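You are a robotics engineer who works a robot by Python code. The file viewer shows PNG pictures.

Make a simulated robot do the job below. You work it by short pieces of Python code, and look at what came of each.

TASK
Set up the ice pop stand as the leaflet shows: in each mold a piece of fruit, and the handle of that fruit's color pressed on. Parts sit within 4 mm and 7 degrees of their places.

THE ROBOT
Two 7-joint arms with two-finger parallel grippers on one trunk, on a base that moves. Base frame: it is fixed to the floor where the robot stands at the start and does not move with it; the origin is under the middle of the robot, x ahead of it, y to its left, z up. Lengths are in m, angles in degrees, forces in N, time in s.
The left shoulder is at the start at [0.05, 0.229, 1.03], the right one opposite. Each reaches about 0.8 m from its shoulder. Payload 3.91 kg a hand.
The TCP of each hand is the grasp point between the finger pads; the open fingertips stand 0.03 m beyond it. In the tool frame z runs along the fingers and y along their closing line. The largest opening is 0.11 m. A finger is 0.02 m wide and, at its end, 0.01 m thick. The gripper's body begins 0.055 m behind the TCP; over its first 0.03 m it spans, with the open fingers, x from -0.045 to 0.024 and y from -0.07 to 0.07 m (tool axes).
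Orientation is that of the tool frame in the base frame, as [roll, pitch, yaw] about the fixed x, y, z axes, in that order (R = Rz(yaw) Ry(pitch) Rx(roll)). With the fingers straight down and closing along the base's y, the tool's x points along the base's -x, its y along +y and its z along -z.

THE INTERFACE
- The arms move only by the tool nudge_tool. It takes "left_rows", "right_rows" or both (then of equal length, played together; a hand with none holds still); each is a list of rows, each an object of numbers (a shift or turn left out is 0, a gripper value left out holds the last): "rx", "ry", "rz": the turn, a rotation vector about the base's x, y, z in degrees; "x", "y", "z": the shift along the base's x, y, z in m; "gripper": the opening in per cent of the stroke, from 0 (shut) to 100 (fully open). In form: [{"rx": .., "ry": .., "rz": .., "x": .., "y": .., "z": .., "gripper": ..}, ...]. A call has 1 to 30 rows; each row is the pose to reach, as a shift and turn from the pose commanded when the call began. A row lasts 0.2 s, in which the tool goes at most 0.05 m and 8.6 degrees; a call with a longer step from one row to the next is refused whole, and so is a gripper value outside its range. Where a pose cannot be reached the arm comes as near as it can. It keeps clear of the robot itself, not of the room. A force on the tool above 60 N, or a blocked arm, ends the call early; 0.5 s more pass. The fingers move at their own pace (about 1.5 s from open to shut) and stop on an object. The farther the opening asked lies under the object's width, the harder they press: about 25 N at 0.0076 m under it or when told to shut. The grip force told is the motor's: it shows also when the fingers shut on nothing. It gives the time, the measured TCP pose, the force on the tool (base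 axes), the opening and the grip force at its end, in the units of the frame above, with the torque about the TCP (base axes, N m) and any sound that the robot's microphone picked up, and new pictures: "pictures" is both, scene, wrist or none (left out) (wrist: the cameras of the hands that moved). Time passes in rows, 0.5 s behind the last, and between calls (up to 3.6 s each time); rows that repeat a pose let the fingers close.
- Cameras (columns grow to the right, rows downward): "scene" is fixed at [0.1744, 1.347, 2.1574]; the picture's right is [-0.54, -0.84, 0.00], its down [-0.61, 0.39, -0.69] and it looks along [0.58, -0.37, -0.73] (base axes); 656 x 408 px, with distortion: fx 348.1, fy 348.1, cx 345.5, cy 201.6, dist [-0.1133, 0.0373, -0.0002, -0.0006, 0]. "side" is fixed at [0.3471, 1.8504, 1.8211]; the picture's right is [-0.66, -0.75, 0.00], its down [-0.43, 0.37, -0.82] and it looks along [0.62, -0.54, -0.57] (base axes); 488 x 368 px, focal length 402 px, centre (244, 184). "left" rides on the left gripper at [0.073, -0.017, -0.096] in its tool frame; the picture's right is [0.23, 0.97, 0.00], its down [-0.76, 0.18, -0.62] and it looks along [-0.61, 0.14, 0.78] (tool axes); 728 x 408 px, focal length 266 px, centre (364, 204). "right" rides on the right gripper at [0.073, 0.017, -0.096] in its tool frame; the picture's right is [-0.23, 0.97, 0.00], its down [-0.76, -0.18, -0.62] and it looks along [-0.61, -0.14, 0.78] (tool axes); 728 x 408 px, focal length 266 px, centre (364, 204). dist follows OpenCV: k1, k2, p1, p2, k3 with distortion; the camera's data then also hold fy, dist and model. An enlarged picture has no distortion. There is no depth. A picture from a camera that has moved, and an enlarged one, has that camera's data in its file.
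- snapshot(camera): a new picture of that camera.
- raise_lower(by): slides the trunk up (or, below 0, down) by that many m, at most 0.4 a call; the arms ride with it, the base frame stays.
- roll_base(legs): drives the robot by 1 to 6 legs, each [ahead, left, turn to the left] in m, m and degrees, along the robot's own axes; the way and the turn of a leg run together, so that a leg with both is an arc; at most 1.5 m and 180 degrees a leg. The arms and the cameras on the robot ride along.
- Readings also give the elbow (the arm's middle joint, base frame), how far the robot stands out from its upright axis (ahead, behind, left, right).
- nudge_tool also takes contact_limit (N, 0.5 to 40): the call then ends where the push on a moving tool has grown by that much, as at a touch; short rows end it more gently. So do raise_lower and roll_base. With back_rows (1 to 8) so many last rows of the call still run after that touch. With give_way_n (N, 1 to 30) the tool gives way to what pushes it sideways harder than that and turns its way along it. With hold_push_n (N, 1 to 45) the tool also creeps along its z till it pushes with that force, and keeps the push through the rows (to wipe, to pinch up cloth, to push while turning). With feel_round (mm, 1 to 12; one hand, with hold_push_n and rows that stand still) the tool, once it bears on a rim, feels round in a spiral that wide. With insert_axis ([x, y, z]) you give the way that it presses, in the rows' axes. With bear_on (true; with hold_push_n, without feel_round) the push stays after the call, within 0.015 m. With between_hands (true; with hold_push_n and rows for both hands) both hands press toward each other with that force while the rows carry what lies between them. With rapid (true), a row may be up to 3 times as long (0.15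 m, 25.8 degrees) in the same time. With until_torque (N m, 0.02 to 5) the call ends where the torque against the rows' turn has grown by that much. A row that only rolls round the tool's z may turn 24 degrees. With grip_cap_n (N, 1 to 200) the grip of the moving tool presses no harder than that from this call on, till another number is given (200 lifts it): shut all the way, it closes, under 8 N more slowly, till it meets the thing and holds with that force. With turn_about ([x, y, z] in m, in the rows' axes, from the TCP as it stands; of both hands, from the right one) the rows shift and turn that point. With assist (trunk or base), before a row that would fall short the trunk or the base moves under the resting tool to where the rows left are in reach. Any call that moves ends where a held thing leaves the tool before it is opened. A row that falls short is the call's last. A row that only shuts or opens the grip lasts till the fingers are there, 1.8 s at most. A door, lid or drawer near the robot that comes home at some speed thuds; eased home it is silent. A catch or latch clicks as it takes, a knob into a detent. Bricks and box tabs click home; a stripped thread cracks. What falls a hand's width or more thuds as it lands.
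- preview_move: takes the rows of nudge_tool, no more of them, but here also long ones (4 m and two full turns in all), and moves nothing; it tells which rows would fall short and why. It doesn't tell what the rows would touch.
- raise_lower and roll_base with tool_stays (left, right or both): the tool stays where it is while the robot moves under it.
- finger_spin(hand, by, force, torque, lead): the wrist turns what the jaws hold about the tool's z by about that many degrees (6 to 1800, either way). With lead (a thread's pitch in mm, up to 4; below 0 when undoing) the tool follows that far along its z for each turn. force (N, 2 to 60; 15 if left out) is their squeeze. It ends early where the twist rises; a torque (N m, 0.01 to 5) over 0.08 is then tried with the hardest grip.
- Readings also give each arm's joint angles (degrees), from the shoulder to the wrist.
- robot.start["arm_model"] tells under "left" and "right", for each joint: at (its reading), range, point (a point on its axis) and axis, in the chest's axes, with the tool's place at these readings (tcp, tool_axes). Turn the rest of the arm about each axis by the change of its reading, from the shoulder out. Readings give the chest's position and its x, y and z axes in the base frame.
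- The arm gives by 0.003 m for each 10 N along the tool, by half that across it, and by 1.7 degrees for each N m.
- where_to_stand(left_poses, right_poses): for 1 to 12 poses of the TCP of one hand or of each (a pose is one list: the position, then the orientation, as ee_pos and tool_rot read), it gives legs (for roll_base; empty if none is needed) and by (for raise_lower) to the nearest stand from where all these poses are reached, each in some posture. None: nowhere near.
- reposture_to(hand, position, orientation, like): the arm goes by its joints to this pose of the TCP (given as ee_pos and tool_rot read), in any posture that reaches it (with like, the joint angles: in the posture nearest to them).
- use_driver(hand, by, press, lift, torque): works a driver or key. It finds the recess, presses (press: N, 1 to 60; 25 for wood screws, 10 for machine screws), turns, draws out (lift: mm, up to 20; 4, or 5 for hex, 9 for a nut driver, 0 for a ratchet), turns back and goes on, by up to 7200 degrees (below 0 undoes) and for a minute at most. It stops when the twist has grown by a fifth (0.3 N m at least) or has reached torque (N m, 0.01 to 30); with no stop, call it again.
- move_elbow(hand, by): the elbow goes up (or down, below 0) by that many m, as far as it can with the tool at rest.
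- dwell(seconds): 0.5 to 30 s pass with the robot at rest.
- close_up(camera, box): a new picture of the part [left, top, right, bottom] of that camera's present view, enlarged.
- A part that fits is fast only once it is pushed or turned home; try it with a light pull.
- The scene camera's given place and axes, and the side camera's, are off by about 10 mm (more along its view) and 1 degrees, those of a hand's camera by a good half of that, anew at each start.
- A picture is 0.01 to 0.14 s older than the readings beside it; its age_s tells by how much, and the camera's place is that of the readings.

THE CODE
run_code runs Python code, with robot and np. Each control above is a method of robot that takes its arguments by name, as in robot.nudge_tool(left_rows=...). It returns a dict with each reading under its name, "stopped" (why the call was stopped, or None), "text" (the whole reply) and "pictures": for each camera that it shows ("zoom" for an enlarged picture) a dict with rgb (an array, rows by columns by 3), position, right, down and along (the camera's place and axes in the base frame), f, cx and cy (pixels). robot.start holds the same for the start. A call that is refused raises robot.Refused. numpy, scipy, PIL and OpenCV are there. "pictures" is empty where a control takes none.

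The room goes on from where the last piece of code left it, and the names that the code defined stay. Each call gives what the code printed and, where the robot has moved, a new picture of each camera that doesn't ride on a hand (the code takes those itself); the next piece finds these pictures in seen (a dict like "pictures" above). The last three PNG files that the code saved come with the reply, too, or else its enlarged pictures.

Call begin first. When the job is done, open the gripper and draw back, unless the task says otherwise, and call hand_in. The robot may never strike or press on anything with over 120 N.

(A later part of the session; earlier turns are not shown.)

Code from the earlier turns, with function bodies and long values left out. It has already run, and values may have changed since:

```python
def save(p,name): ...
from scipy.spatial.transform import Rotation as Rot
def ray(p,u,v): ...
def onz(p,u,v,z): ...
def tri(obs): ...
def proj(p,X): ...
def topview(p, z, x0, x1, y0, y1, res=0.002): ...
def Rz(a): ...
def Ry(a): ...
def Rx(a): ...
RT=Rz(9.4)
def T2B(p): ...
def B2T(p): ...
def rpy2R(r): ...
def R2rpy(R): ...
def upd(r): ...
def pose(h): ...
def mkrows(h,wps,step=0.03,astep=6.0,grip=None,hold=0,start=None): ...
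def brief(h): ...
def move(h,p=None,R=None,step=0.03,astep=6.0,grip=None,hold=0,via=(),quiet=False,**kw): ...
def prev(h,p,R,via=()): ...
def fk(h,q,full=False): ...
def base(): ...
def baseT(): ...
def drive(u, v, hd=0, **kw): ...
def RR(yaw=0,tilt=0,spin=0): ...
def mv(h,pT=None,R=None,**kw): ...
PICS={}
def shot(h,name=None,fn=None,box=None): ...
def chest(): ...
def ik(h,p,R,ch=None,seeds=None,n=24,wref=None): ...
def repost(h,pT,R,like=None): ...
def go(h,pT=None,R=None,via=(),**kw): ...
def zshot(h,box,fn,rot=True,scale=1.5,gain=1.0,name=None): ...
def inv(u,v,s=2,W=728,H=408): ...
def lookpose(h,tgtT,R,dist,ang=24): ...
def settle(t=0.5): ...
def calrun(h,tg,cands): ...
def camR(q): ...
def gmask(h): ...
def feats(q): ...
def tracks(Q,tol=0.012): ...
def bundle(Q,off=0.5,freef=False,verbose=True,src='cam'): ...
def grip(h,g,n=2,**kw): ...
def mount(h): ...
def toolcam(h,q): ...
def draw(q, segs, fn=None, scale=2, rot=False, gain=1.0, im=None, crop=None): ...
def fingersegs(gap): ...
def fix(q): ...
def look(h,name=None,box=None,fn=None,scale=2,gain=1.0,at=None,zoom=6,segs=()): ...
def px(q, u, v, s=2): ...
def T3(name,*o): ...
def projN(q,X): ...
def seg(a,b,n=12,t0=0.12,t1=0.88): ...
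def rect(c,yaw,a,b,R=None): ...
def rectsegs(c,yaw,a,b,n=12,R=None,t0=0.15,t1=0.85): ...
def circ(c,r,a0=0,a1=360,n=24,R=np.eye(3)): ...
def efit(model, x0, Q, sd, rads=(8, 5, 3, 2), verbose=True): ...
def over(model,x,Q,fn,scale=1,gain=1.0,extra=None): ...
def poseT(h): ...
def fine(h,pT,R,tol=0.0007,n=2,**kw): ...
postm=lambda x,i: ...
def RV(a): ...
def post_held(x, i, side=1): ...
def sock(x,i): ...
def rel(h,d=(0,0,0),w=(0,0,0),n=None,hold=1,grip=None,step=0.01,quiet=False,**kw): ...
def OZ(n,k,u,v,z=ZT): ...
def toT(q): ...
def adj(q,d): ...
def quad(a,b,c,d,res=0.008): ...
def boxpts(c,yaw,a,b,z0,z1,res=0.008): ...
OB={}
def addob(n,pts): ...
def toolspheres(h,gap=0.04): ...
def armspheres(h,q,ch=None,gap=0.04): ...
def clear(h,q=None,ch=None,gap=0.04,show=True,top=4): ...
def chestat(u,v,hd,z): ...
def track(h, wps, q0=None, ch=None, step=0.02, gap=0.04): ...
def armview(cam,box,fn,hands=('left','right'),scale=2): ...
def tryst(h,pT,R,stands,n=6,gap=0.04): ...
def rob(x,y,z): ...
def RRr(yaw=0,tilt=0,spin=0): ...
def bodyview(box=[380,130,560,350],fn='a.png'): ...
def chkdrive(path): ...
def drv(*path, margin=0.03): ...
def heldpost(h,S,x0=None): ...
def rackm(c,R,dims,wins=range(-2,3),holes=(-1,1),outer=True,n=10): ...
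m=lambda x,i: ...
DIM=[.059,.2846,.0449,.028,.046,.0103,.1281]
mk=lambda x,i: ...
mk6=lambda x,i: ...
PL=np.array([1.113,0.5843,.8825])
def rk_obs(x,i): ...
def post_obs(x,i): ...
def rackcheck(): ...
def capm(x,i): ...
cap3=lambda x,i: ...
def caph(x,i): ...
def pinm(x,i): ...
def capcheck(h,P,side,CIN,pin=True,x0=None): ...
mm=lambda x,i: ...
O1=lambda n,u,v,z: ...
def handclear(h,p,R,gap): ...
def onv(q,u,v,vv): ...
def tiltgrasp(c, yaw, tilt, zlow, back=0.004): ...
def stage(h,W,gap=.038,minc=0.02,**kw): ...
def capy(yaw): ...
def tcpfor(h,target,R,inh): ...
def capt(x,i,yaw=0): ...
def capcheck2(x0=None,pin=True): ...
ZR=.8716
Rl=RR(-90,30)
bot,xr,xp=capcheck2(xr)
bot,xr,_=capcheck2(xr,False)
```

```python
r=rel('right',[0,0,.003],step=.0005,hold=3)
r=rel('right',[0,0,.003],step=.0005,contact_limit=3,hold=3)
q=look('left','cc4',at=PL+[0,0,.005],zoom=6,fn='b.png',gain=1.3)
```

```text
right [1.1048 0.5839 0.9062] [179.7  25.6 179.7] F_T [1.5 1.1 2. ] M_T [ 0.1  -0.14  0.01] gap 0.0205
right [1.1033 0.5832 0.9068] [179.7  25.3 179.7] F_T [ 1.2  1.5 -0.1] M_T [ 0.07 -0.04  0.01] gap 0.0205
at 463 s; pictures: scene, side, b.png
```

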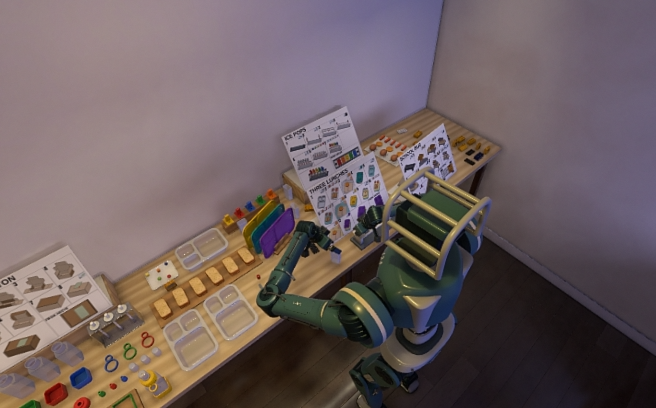

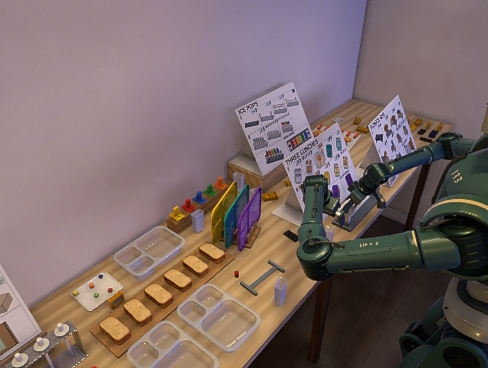

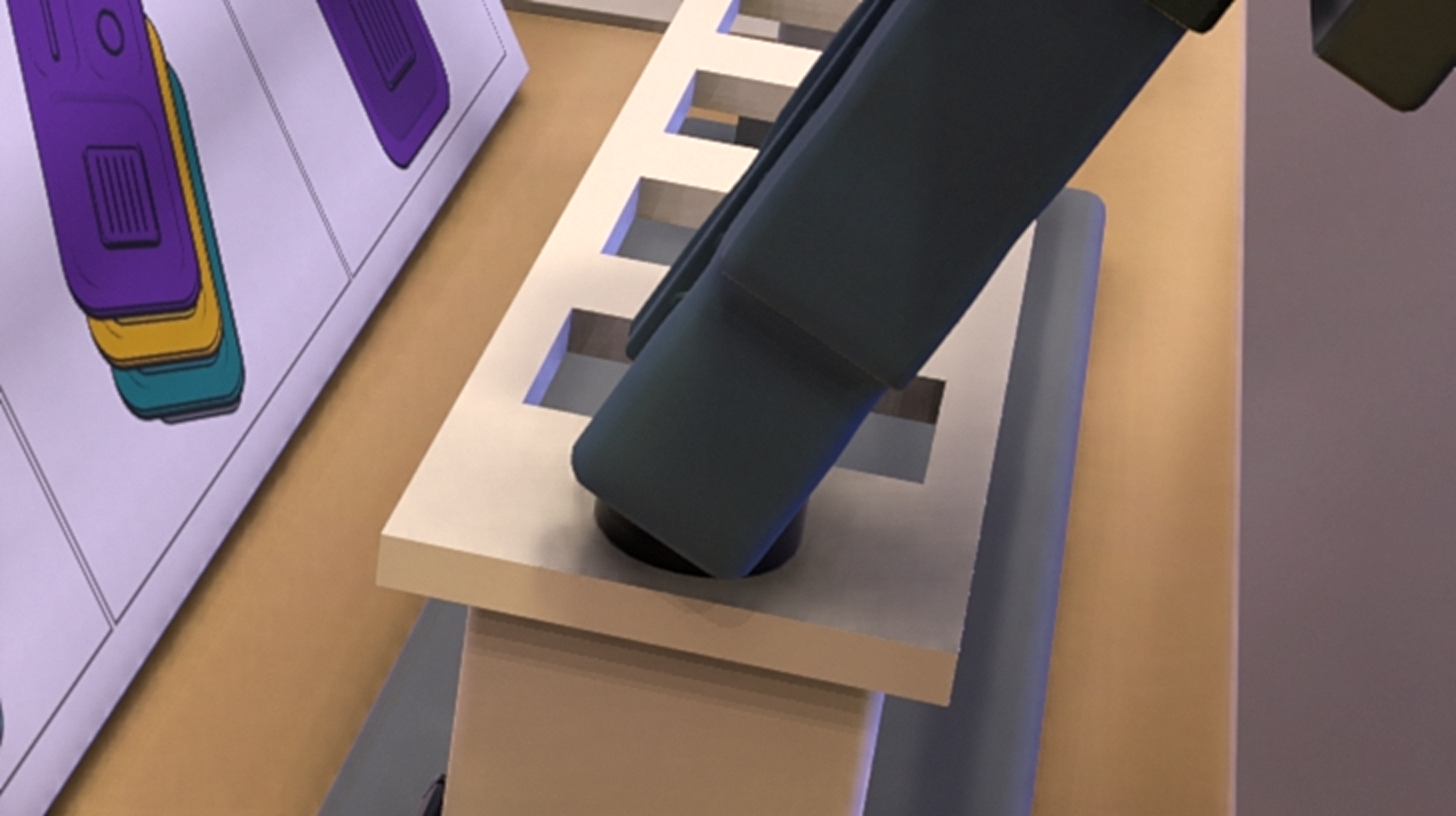

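```python
r=rel('right',[0,0,-.005],step=.0007,contact_limit=8)
grip('right',36,n=3);rel('right',[-.015,0,.06],step=.01)
go('right',[1.02,0.48,1.1],RR(0,0),quiet=True)
look('left','cc5',at=PL+[0,-.05,-.01],zoom=4,fn='c.png',gain=1.2)
go('left',[1.06,0.95,1.08],RR(0,0),quiet=True)
draw(PICS['mAa'],[],'a.png',2,True,1.2);draw(PICS['mAb'],[],'b.png',2,True,1.2);
```

```text
STOPPED: stopped in row 8 (right hand): the force on the tool changed by as much as was asked; the commanded pose now lies on the row's line, as far along as the tool got
right [1.1034 0.5839 0.9045] [179.8  25.3 179.7] F_T [-0.7  1.   1.2] M_T [ 0.04 -0.01  0.  ] gap 0.0205
right gap 0.0391 gf 0.1 F [0.4, 0.7, 0.1]
right [1.0876 0.5817 0.9657] [179.8  25.3 179.7] F_T [ 0.3  0.  -0.2] M_T [-0.01 -0.02  0.01] gap 0.0391
right T [1.0208 0.4833 1.1003] rpyT [-179.8    0.  -180. ] F [0.0, -0.4, 0.9] gap 0.0391 gf 0.0 q [73.9, 67.3, -63.9, 120.2, 90.2, -102.8, 51.9] elbT [0.8247 0.2638 1.2244]
   err mm 3.4 deg 0.2
at 474 s; pictures: scene, side, c.png, a.png, b.png
```

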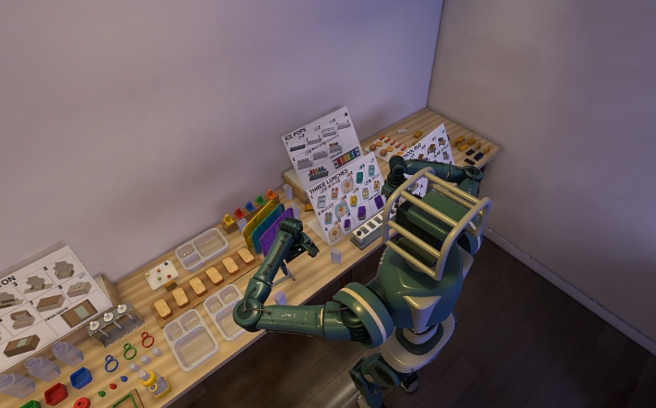

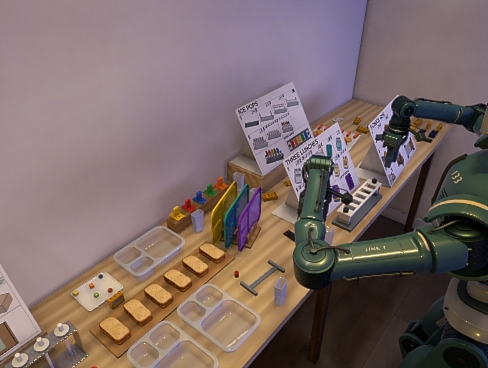

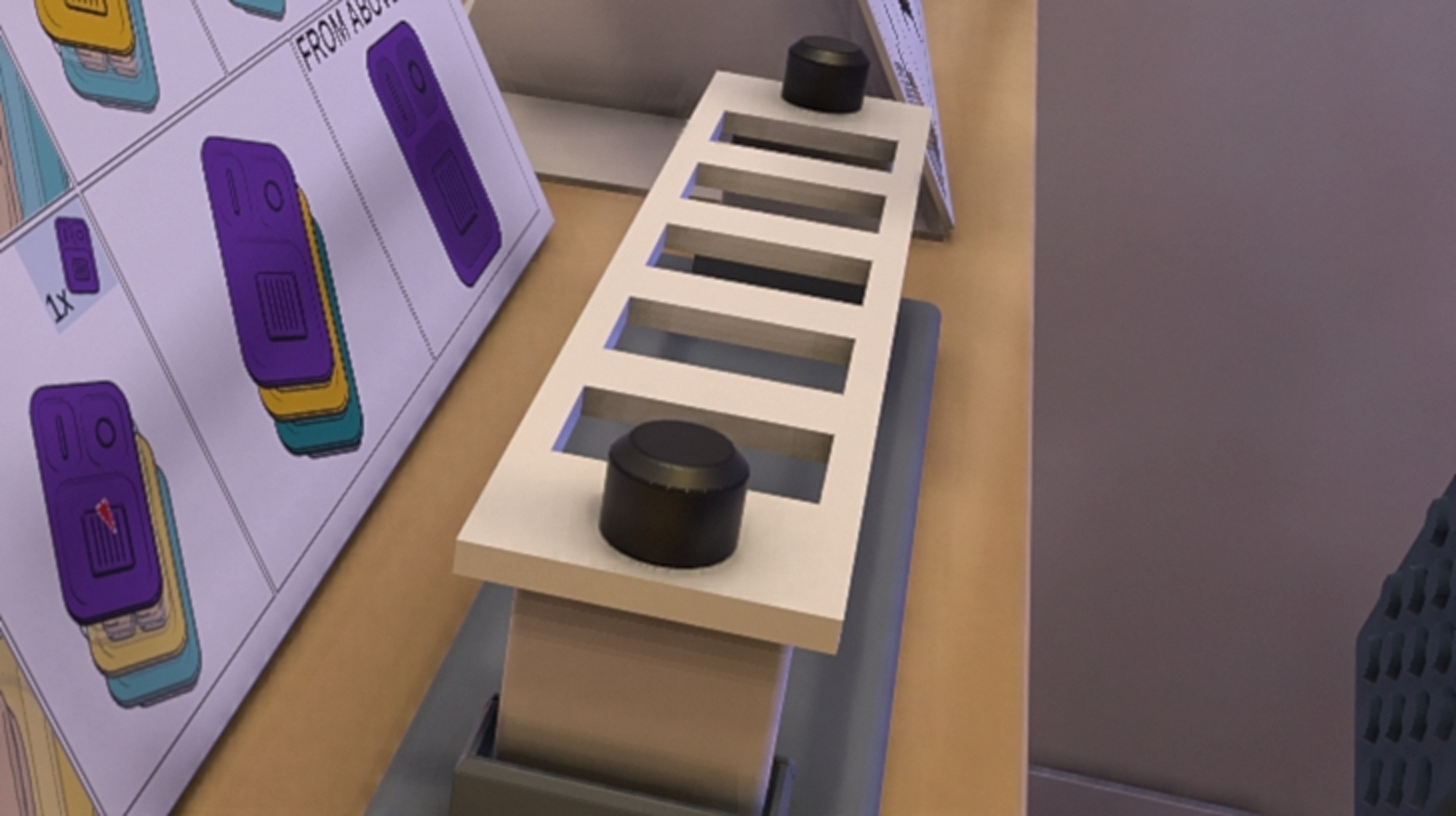

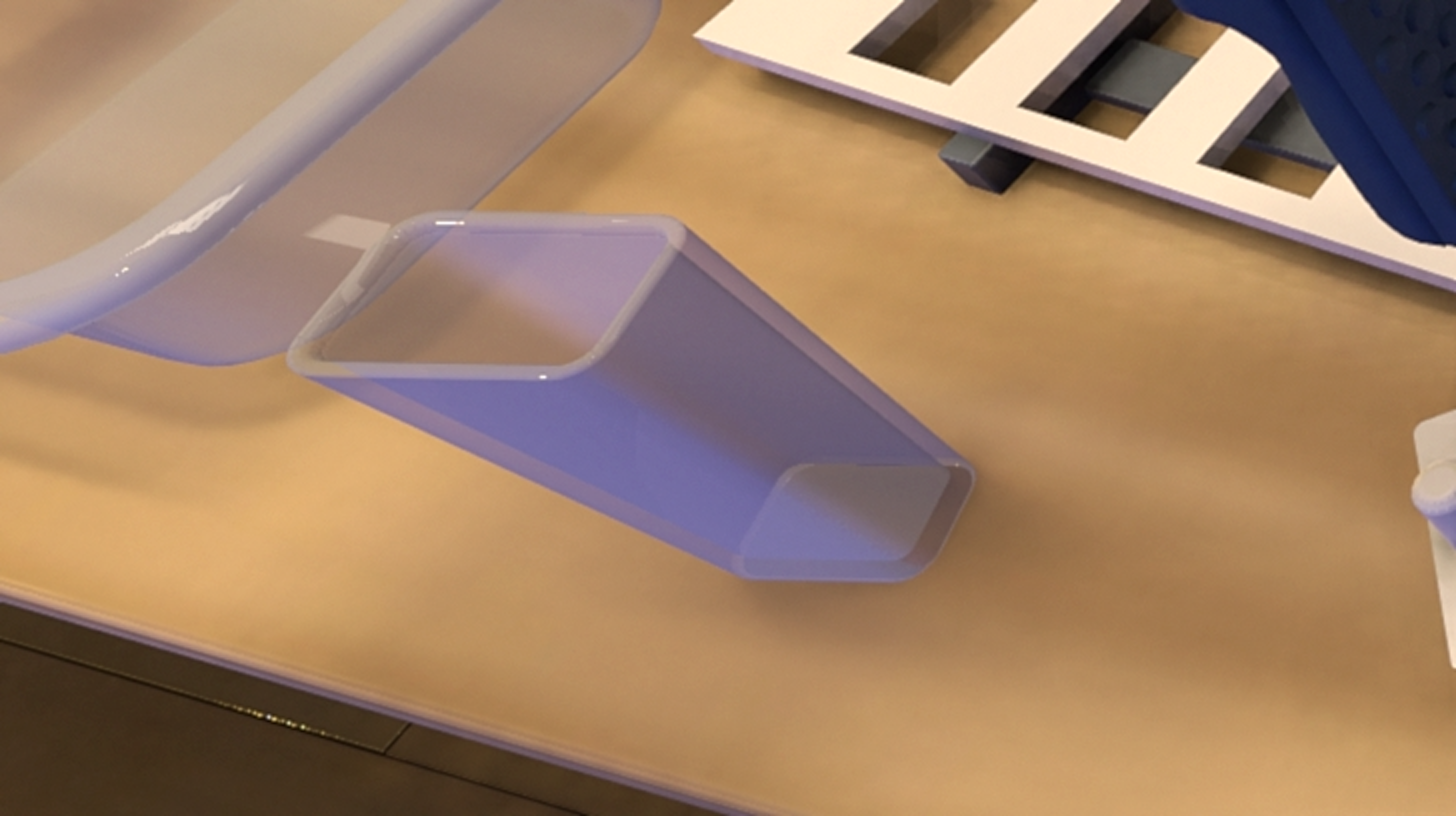

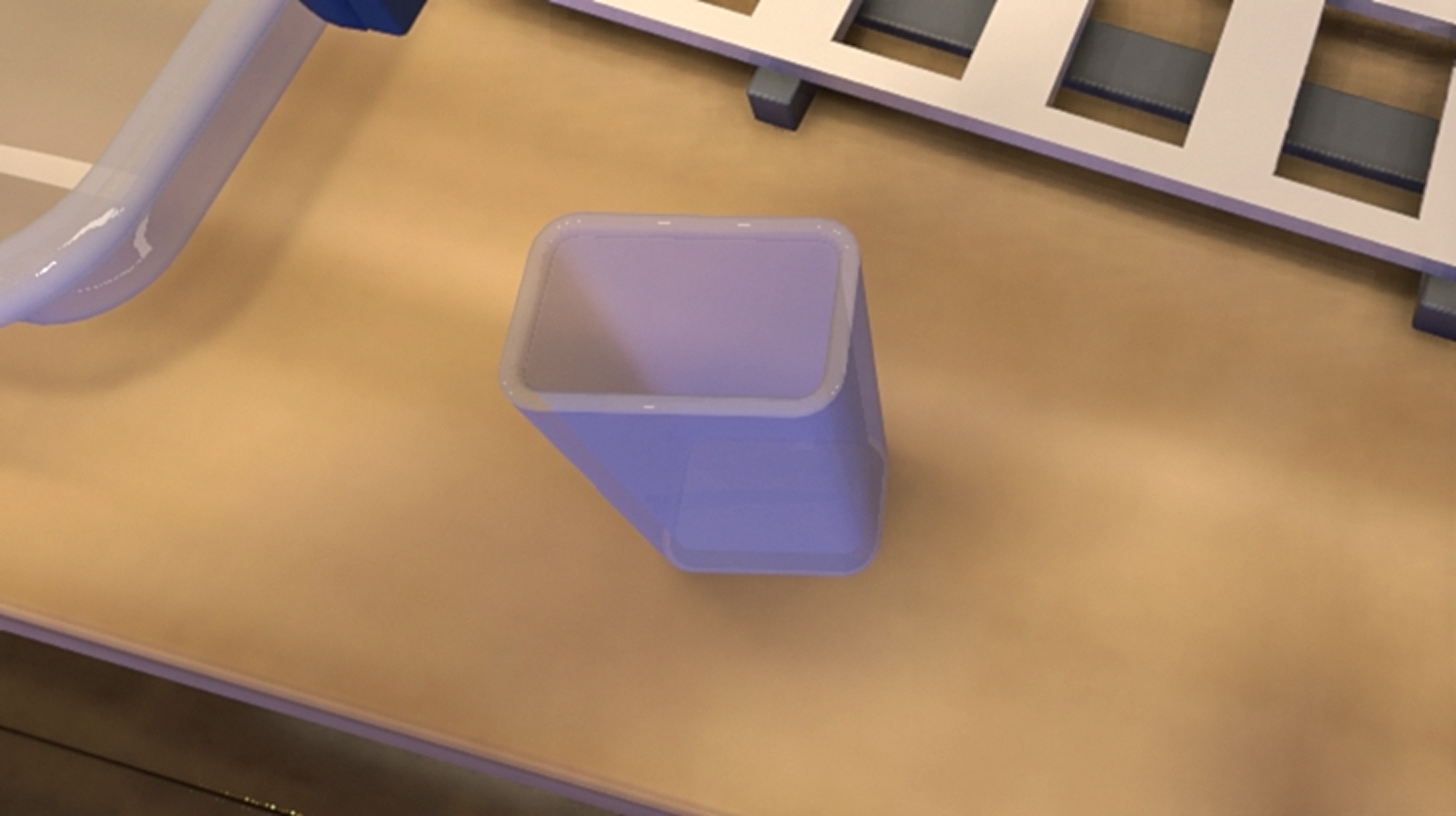

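```python
cs=[T3('c',('mAb',*a),('mAa',*b)) for a,b in[((540,212),(410,210)),((864,219),(693,216)),((836,418),(576,380)),((493,407),(272,374))]]
for a in[('mAa',730,579),('mAa',918,581),('mAa',980,463),('mAb',665,573),('mAb',877,575)]: OZ('b',*a)
c=np.mean(cs,0);d=(cs[0]+cs[3]-cs[1]-cs[2])/2;print(c,np.linalg.norm(d),np.linalg.norm(cs[0]-cs[3]),np.degrees(np.arctan2(d[1],d[0])))
def rrect(c,R,a,b,r,n=6):
    o=[]
    for k,(sx,sy) in enumerate([(1,1),(-1,1),(-1,-1),(1,-1)]):
        for t in np.radians(np.linspace(90*k,90*k+90,n)): o.append([sx*(a/2-r)+r*np.cos(t),sy*(b/2-r)+r*np.sin(t),0])
    return np.array(c)+np.array(o)@R.T
from scipy.spatial import ConvexHull
def moldsil(q,c,R,dm,n=7):
    # silhouette of the tapered mold as straight pieces; c = top centre
    a,b,a2,b2,H=dm;P=np.vstack([rrect(c,R,a,b,.004),rrect(c-R[:,2]*.001,R,a,b,.004),rrect(c-R[:,2]*H,R,a2,b2,.004)])
    uv=projN(q,P);hv=ConvexHull(uv).vertices;o=[]
    for i,j in zip(hv,np.roll(hv,-1)):
        if np.linalg.norm(P[i]-P[j])>.008:o.append((i,j))
    return o
def moldP(c,R,dm):
    a,b,a2,b2,H=dm;c=np.array(c);return np.vstack([rrect(c,R,a,b,.004),rrect(c-R[:,2]*.001,R,a,b,.004),rrect(c-R[:,2]*H,R,a2,b2,.004)])
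def fitmold(Q,x0,sd,dm=None,rads=(8,5,3,2),fn=None,gain=1.2,vis=None):
    # x: top centre, rotvec xy, yaw [, dims]
    x=np.array(x0,float)
    RM=lambda x:RV([x[3],x[4],0])@Rz(x[5])
    for rr in(rads[:2],rads[2:]):
        E=[moldsil(q,x[:3],RM(x),dm if dm is not None else x[6:]) for q in Q]
        def m(x,i):
            D_=dm if dm is not None else x[6:];P=moldP(x[:3],RM(x),D_)
            o=[seg(P[a],P[b],12,.05,.95) for a,b in E[i]]
            T=rect(x[:3]-RM(x)[:,2]*.0005,0,D_[0],D_[1],RM(x))
            for k in range(4):
                mid=(T[k]+T[(k+1)%4])/2
                if (mid-x[:3])@(Q[i]['position']-mid)>0.0003: o.append(seg(T[k],T[(k+1)%4],10,.2,.8))
            return o
        x=efit(m,x,Q,sd,rr,verbose=(rr==rads[2:]))
    if fn: over(m,x,Q,fn,gain=gain,scale=1 if len(Q)>1 else 2)
    return x
MA_=fitmold([PICS['mAa'],PICS['mAb']],[*c,0,0,np.degrees(np.arctan2(d[1],d[0])),.047,.03,.038,.025,.082],[.002,.002,.002,.01,.01,2]+[.003]*5,fn='a.png',rads=(12,7,4,2))
```

```text
c [1.1023 1.072  0.884 ] [0.17 0.17]
c [1.111  1.0262 0.8863] [0.47 0.47]
c [1.0838 1.0207 0.8862] [0.37 0.37]
c [1.0748 1.0651 0.8848] [0.36 0.36]
b [1.0771 1.0589 0.802 ]
b [1.0847 1.0251 0.802 ]
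b [1.1076 1.0297 0.802 ]
b [1.0771 1.0603 0.802 ]
b [1.0855 1.0249 0.802 ]
[1.093  1.046  0.8853] 0.045962247810185486 0.028365892525927184 101.05487936770362
fit [  1.0929   1.046    0.8853  -0.015    0.0143 101.9253   0.0459   0.0274   0.0371   0.0236   0.0846] med res px 0.38 n 178
at 474 s; pictures: a.png
```

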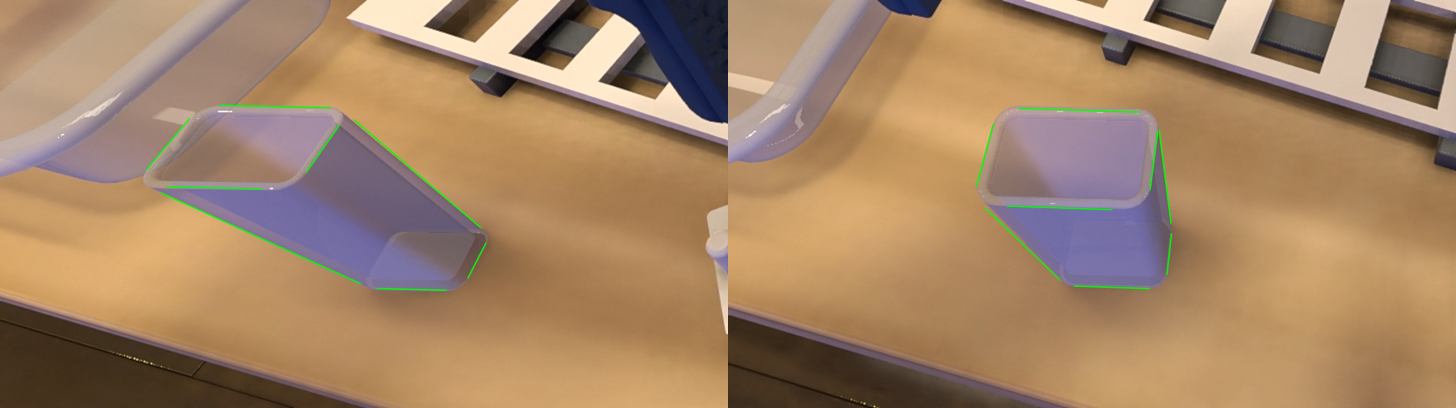

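```python
MD=[.046,.028,.0372,.0234,.084]
del OB['moldA']
def pickmold(h,m,yaw,tilt=0,back=0.0):
    R=RR(yaw,tilt);zt=(RT.T@R)[:,2]
    tgt=lambda m:np.array(m[:3])+[0,0,-.018+.01*abs(np.sin(np.radians(tilt)))]+Rz(yaw)[:,0]*back-zt*.03
    go(h,tgt(m)+[0,0,.05],R,grip=62,hold=2,step=.02);settle();clear(h,gap=.068)
    q=look(h,'mm',at=np.array(m[:3])-[0,0,.025],zoom=2.4)
    x=fitmold([q],m[:6],[.002,.002,.0007,.01,.01,2],MD,fn='a.png',rads=(10,6,3,2))
    dy=(x[5]-90-yaw+90)%180-90;print('dyaw',dy,'shift',tgt(x)-q['ptool'])
    return x,tgt(x)-q['ptool'],dy
go('left',[1.08,1.04,1.04],RR(12,0),quiet=True)
x,d,dy=pickmold('left',MA_,11.9)
```

```text
left T [1.0936 1.0473 0.9488] rpyT [-180.    -0.1 -168.2] F [0.3, -0.3, 0.2] gap 0.0679 gf 0.0 q [63.4, 53.6, -75.9, 98.9, 73.6, -85.0, 55.6] elbT [0.8661 1.2402 1.169 ]
   err mm 2.1 deg 0.1
left clear [(0.243, 'moldB', 'finger'), (0.32, 'lunch', 'hand'), (0.396, 'stand', 'hand'), (0.51, 'ice', 'hand')]
fit [  1.0931   1.0458   0.8852  -0.024    0.0286 102.0587] med res px 0.23 n 81
dyaw 0.15871666545223206 shift [-0.0004 -0.0021 -0.0516]
at 477 s; pictures: scene, side, a.png
```

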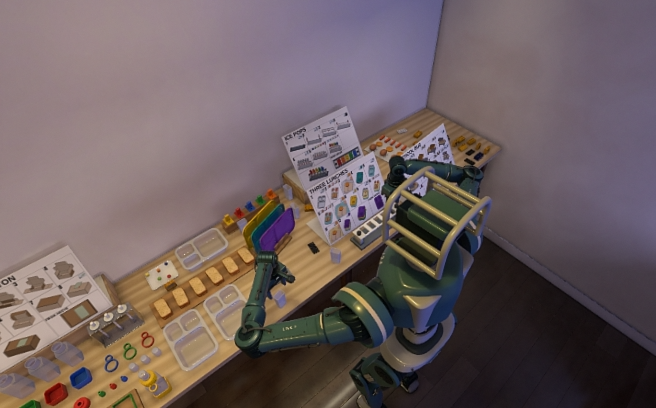

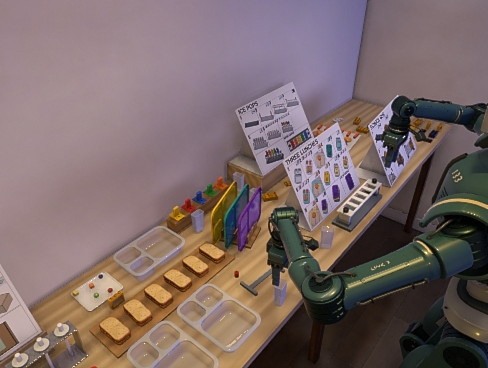

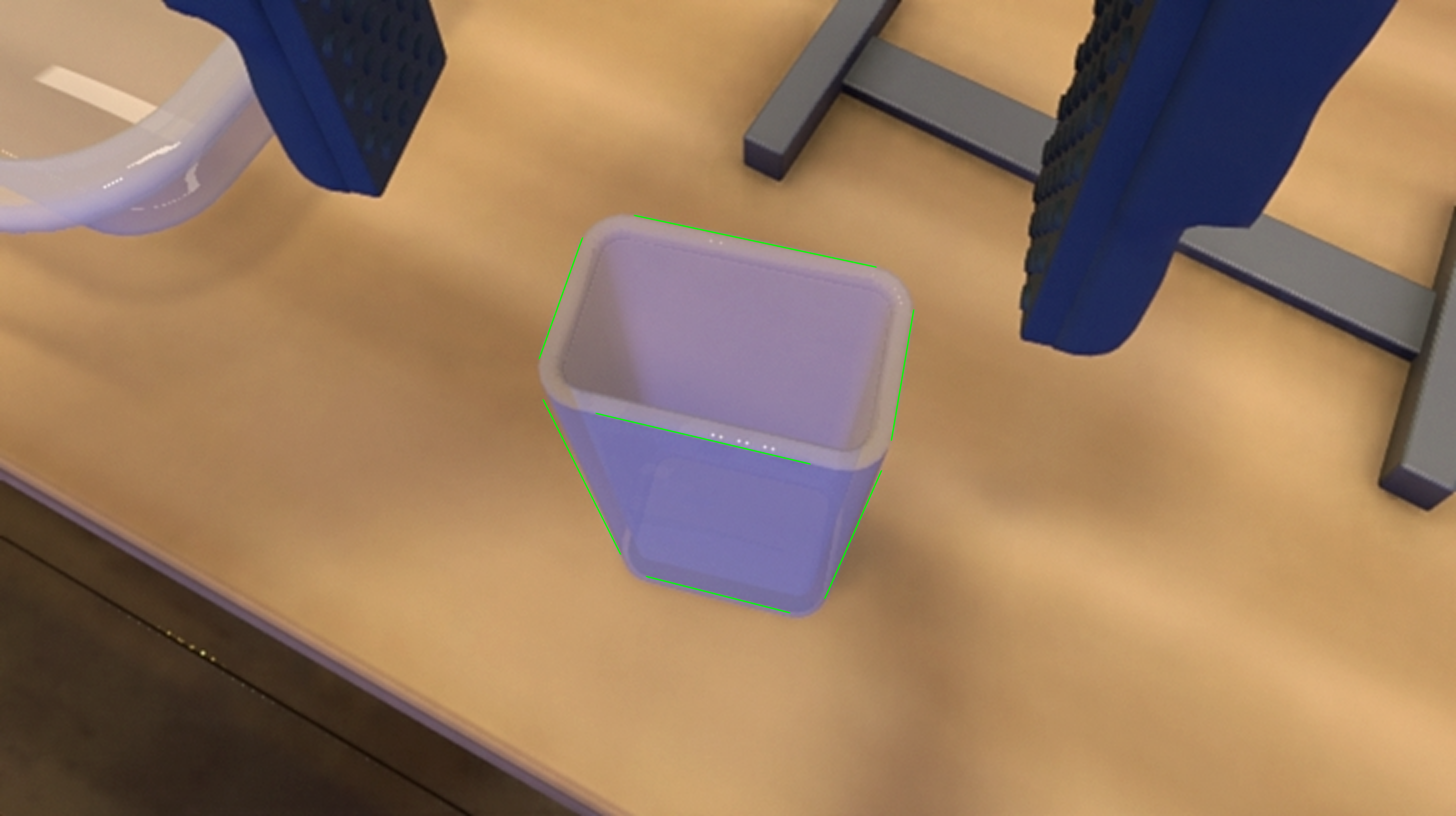

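```python
def inhandmold(h,x,fn='a.png'):
    global MIN
    p,R=poseT(h);q=look(h,'mh',at=p+R@MIN[0]-[0,0,.03],zoom=2.0)
    Rm=q['Rtool']@MIN[1];yaw=np.degrees(np.arctan2(Rm[1,0],Rm[0,0]));rv=np.degrees(Rot.from_matrix(Rm@Rz(yaw).T).as_rotvec())
    y=fitmold([q],[*(q['ptool']+q['Rtool']@MIN[0]),rv[0],rv[1],yaw],[.001,.001,.0007,1,1,1],MD,fn=fn,rads=(8,5,3,2))
    Rm=RV([y[3],y[4],0])@Rz(y[5]);MIN=(q['Rtool'].T@(y[:3]-q['ptool']),q['Rtool'].T@Rm);print('in hand',MIN[0],'bottom',y[:3]-Rm[:,2]*MD[4])
    return y,q
def grabmold(h,x,d,dy,lift=(0,0,.03)):
    global MIN
    r=rel(h,d,[0,0,dy],step=.008,hold=2,contact_limit=3)
    if r['stopped']: raise Exception('touched')
    grip(h,0,n=3,grip_cap_n=12);p,R=poseT(h);MIN=(R.T@(np.array(x[:3])-p),R.T@Rz(x[5]))
    rel(h,lift,step=.006);settle()
    return inhandmold(h,x)
y,q=grabmold('left',x,d,dy)
```

```text
left [1.0926 1.0443 0.8973] [ 180.     0.  -168.1] F_T [0.4 0.5 0. ] M_T [ 0.01 -0.02 -0.01] gap 0.0679
left gap 0.0451 gf 12.0 F [-0.1, 0.2, -0.1]
left [1.0944 1.0453 0.9277] [-179.9   -0.1 -168.2] F_T [ 0.5  0.1 -0.2] M_T [0.01 0.01 0.02] gap 0.0451
fit [  1.0959   1.0458   0.9157   0.7209   0.6162 101.9179] med res px 0.24 n 78
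in hand [-0.0021  0.0002  0.011 ] bottom [1.095  1.0469 0.8317]
at 484 s; pictures: scene, side, a.png
```

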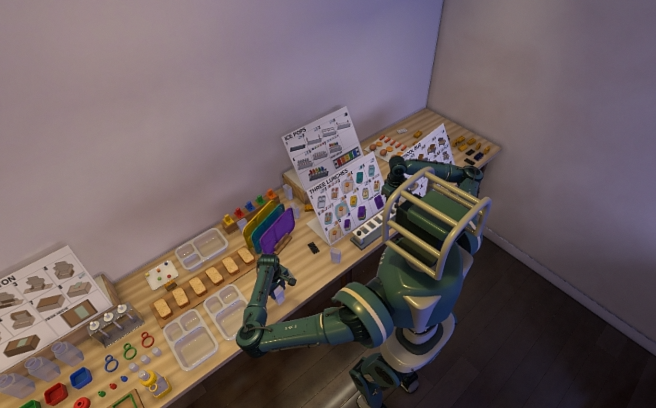

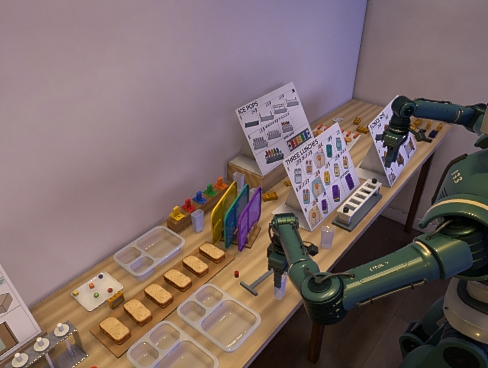

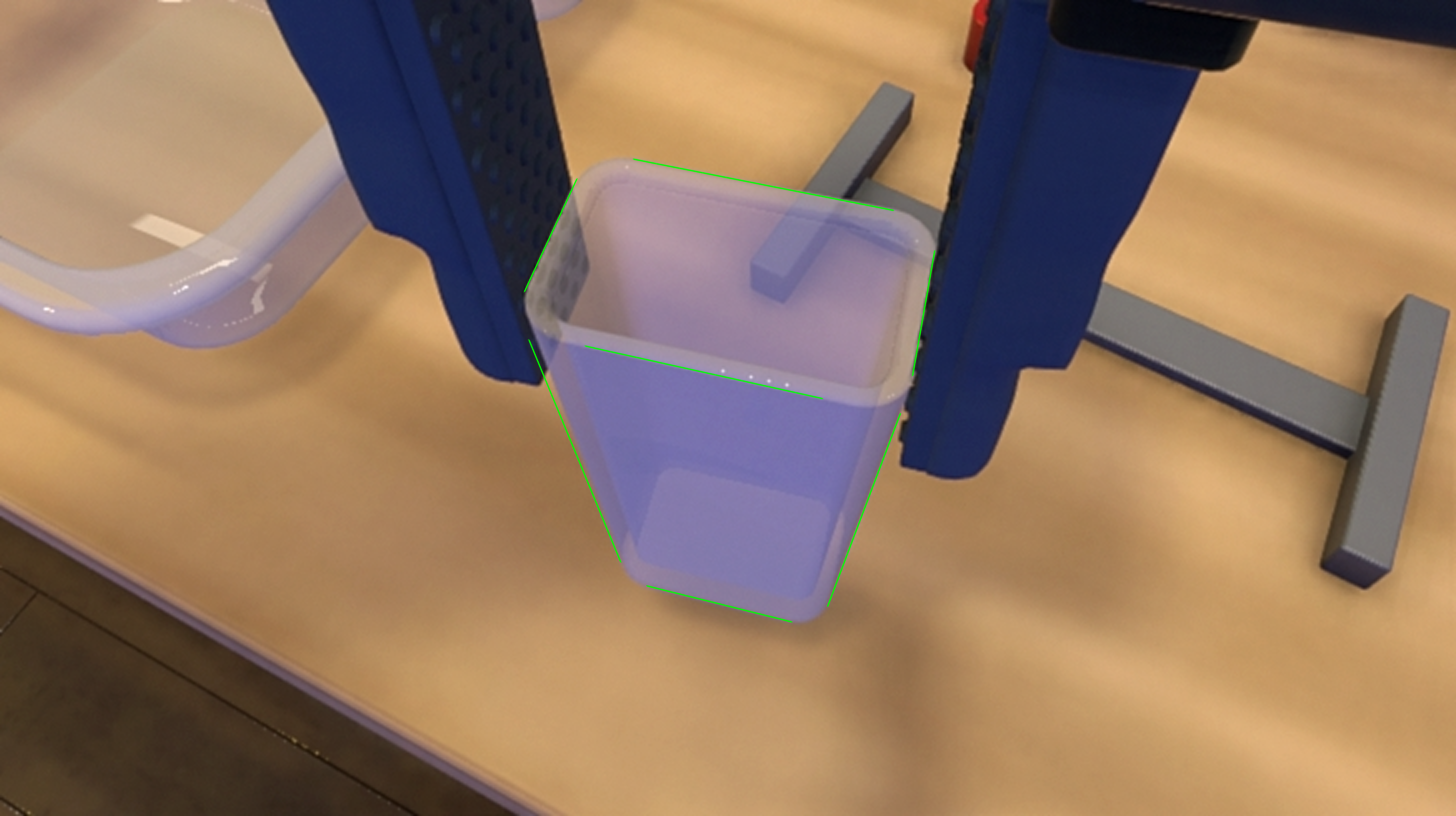

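```python
RC=np.array([1.1135,.4556,-0.05])
def winc(k): return np.r_[RC[:2]+Rz(RC[2])[:2,:2]@[0,k*.046],ZR]
def moldpose(k,zbot,yaw):
    # tool pose that puts the held mold upright over window k
    Rm=Rz(RC[2]);best=None
    for f in(0,180):
        Rt=Rm@Rz(f)@MIN[1].T;fw=-Rt[:,0];e=abs((np.degrees(np.arctan2(fw[1],fw[0]))-yaw+180)%360-180)
        if best is None or e<best[0]: best=(e,Rt)
    Rt=best[1];return np.r_[winc(k)[:2],zbot+MD[4]]-Rt@MIN[0],RT@Rt
def fitrack(q,k,x0=None,wins=None):
    x0=RC if x0 is None else x0
    def rm(x,i):
        c=np.array([x[0],x[1],ZR]);R=Rz(x[2]);W=lambda a,b:c+R@np.array([a,b,0]);v=k*.046;o=[]
        for s in(-1,1): o.append(seg(W(s*.0295,v-.02),W(s*.0295,min(v+.07,.14)),25,0,1))
        o+=[seg(W(-.02245,v+.014),W(.02245,v+.014),16,.1,.9)]
        for j in([k+1] if wins is None else wins):
            if j<=2:o+=rectsegs(W(0,j*.046),0,DIM[2],DIM[3],10,R)
        return o
    x=efit(rm,x0,[q],[.002,.002,.2],rads=(8,5,3,2));return x,rm(x,0)
def moldalign(h,k,wins=None):
    y,q=inhandmold(h,None,None)
    q2=look(h,'rk',at=winc(k)+[0,.012,.02],zoom=2.0)
    x,sg=fitrack(q2,k,wins=wins);w=x[:2]+Rz(x[2])[:2,:2]@[0,k*.046]
    Rm=RV([y[3],y[4],0])@Rz(y[5]);bot=y[:3]-Rm[:,2]*MD[4];mid=y[:3]-Rm[:,2]*.05
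    P=moldP(y[:3],Rm,MD)
    draw(q2,[(s,(0,255,0)) for s in sg]+[(P[24:48],(255,255,0)),(P[48:],(255,255,0))],'a.png',2,True,1.2)
    dyaw=(x[2]-y[5]+90)%180-90
    print('window',w,'need bottom',(w-bot[:2])*1000,'need top',(w-y[:2])*1000,'dyaw',dyaw,'bottom z',bot[2]);return w-mid[:2],dyaw,bot[2]
rel('left',[0,0,.12],step=.02,quiet=True)
go('left',[1.09,0.98,1.05],RR(-90,0),quiet=True)
drv((0.68,0.2,0))
p,R=moldpose(-2,.93,-90);go('left',p,R,step=.02,quiet=True)
p,R=moldpose(-2,.88,-90);go('left',p,R,step=.01,hold=2);settle();clear('left',gap=.046)
d,dy,zb=moldalign('left',-2)
```

```text
drive worst (0.12, 'lunch', 'finger', 'left')
baseT (array([0.682 , 0.2106]), -0.20000000000000107) stands [0.509, 0.295, 0.508, 0.576] chest z 1.2558
left T [1.1124 0.3664 0.9769] rpyT [-179.2    0.6   90.1] F [0.3, 0.0, 1.4] gap 0.0451 gf 11.8 q [68.7, 41.3, -79.7, 105.5, 74.6, -90.2, -26.8] elbT [0.966 0.628 1.171]
   err mm 2.2 deg 0.3
left clear [(0.057, 'stand', 'finger'), (0.097, 'bus', 'hand'), (0.1, 'lunch', 'finger'), (0.256, 'moldB', 'upper')]
fit [ 1.1131  0.3642  0.965  -0.0744  0.0147  0.4867] med res px 0.22 n 76
in hand [-0.0022  0.0001  0.0111] bottom [1.1131 0.3641 0.881 ]
fit [1.1133 0.4574 0.0839] med res px 0.01 n 100
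window [1.1135 0.3654] need bottom [0.3409 1.25  ] need top [0.3194 1.1409] dyaw -0.40274845539187254 bottom z 0.8809856477349018
at 498 s; pictures: scene, side, a.png
```

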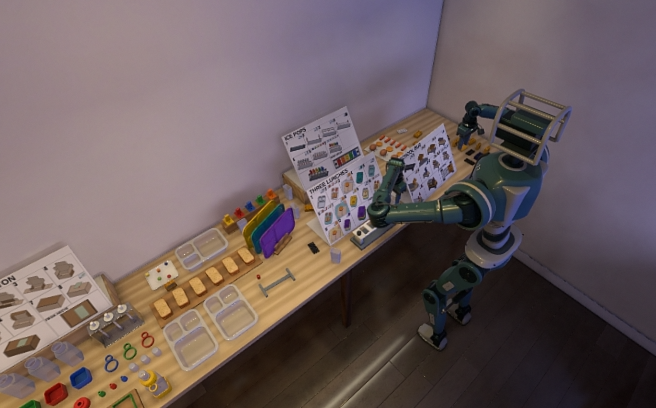

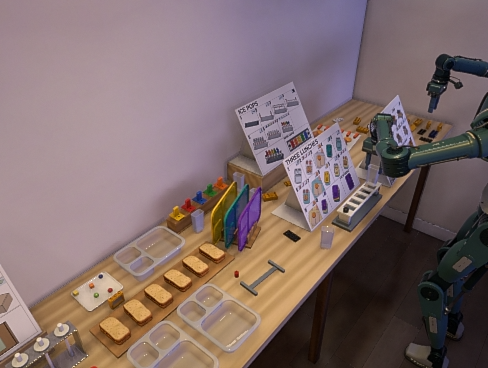

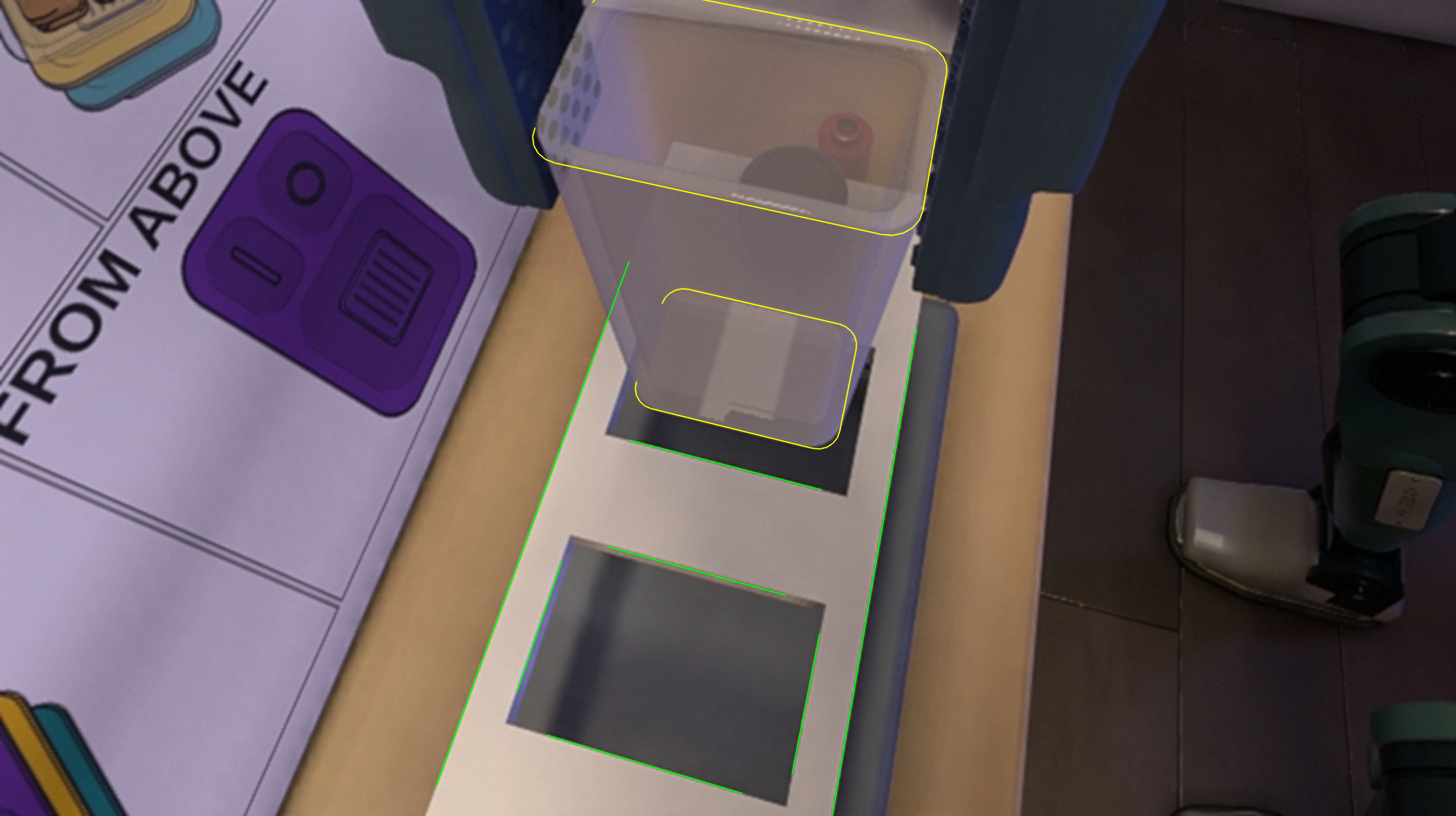

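```python
def seatmold(h,k,d,dy,zb,wins=None,away=(0,0,.06)):
    rel(h,[*d,0],[0,0,dy],hold=1,quiet=True)
    r=rel(h,[0,0,.835-zb],step=.004,contact_limit=3)
    if r['stopped']: raise Exception('touched early')
    settle();d,dy,zb=moldalign(h,k,wins)
    if np.abs(d).max()>.0025: raise Exception('odd fit')
    rel(h,[*d,0],hold=1,quiet=True)
    r=rel(h,[0,0,.812-zb],step=.0015,contact_limit=3)
    p,R=poseT(h);zt=(p+R@MIN[0])[2];print('mold top z',zt)
    if zt>.9035: raise Exception('not seated')
    grip(h,58,n=3);rel(h,away,step=.01);settle()
    q=look(h,'ms',at=winc(k)+[0,0,.01],zoom=2.4,fn='b.png',gain=1.2)
seatmold('left',-2,d,dy,zb)
```

```text
left [1.1118 0.3665 0.9281] [-178.8    0.1   89.8] F_T [-0.   0.3 -1.2] M_T [ 0.03 -0.01 -0.03] gap 0.0451
fit [ 1.1123  0.3647  0.9178 -0.4952  0.4416 -0.031 ] med res px 0.22 n 62
in hand [-0.0022  0.0001  0.0111] bottom [1.1117 0.364  0.8338]
fit [1.113  0.4578 0.0026] med res px 0.48 n 77
window [1.113  0.3658] need bottom [1.3286 1.8133] need top [0.6812 1.0874] dyaw 0.0335467552312565 bottom z 0.8337697134010068
STOPPED: stopped in row 15 (left hand): the force on the tool changed by as much as was asked; the commanded pose now lies on the row's line, as far along as the tool got
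left [1.1146 0.3668 0.9105] [-178.8    0.1   89.8] F_T [ 0.3 -0.   0.5] M_T [-0.03  0.02  0.01] gap 0.0451
mold top z 0.899433754045304
left gap 0.0643 gf 0.1 F [-1.1, 0.3, 0.1]
left [1.1134 0.3687 0.9712] [-178.8    0.1   89.8] F_T [-0.2 -0.3  0.5] M_T [ 0.02 -0.01 -0.01] gap 0.0643
at 509 s; pictures: scene, side, a.png, b.png
```

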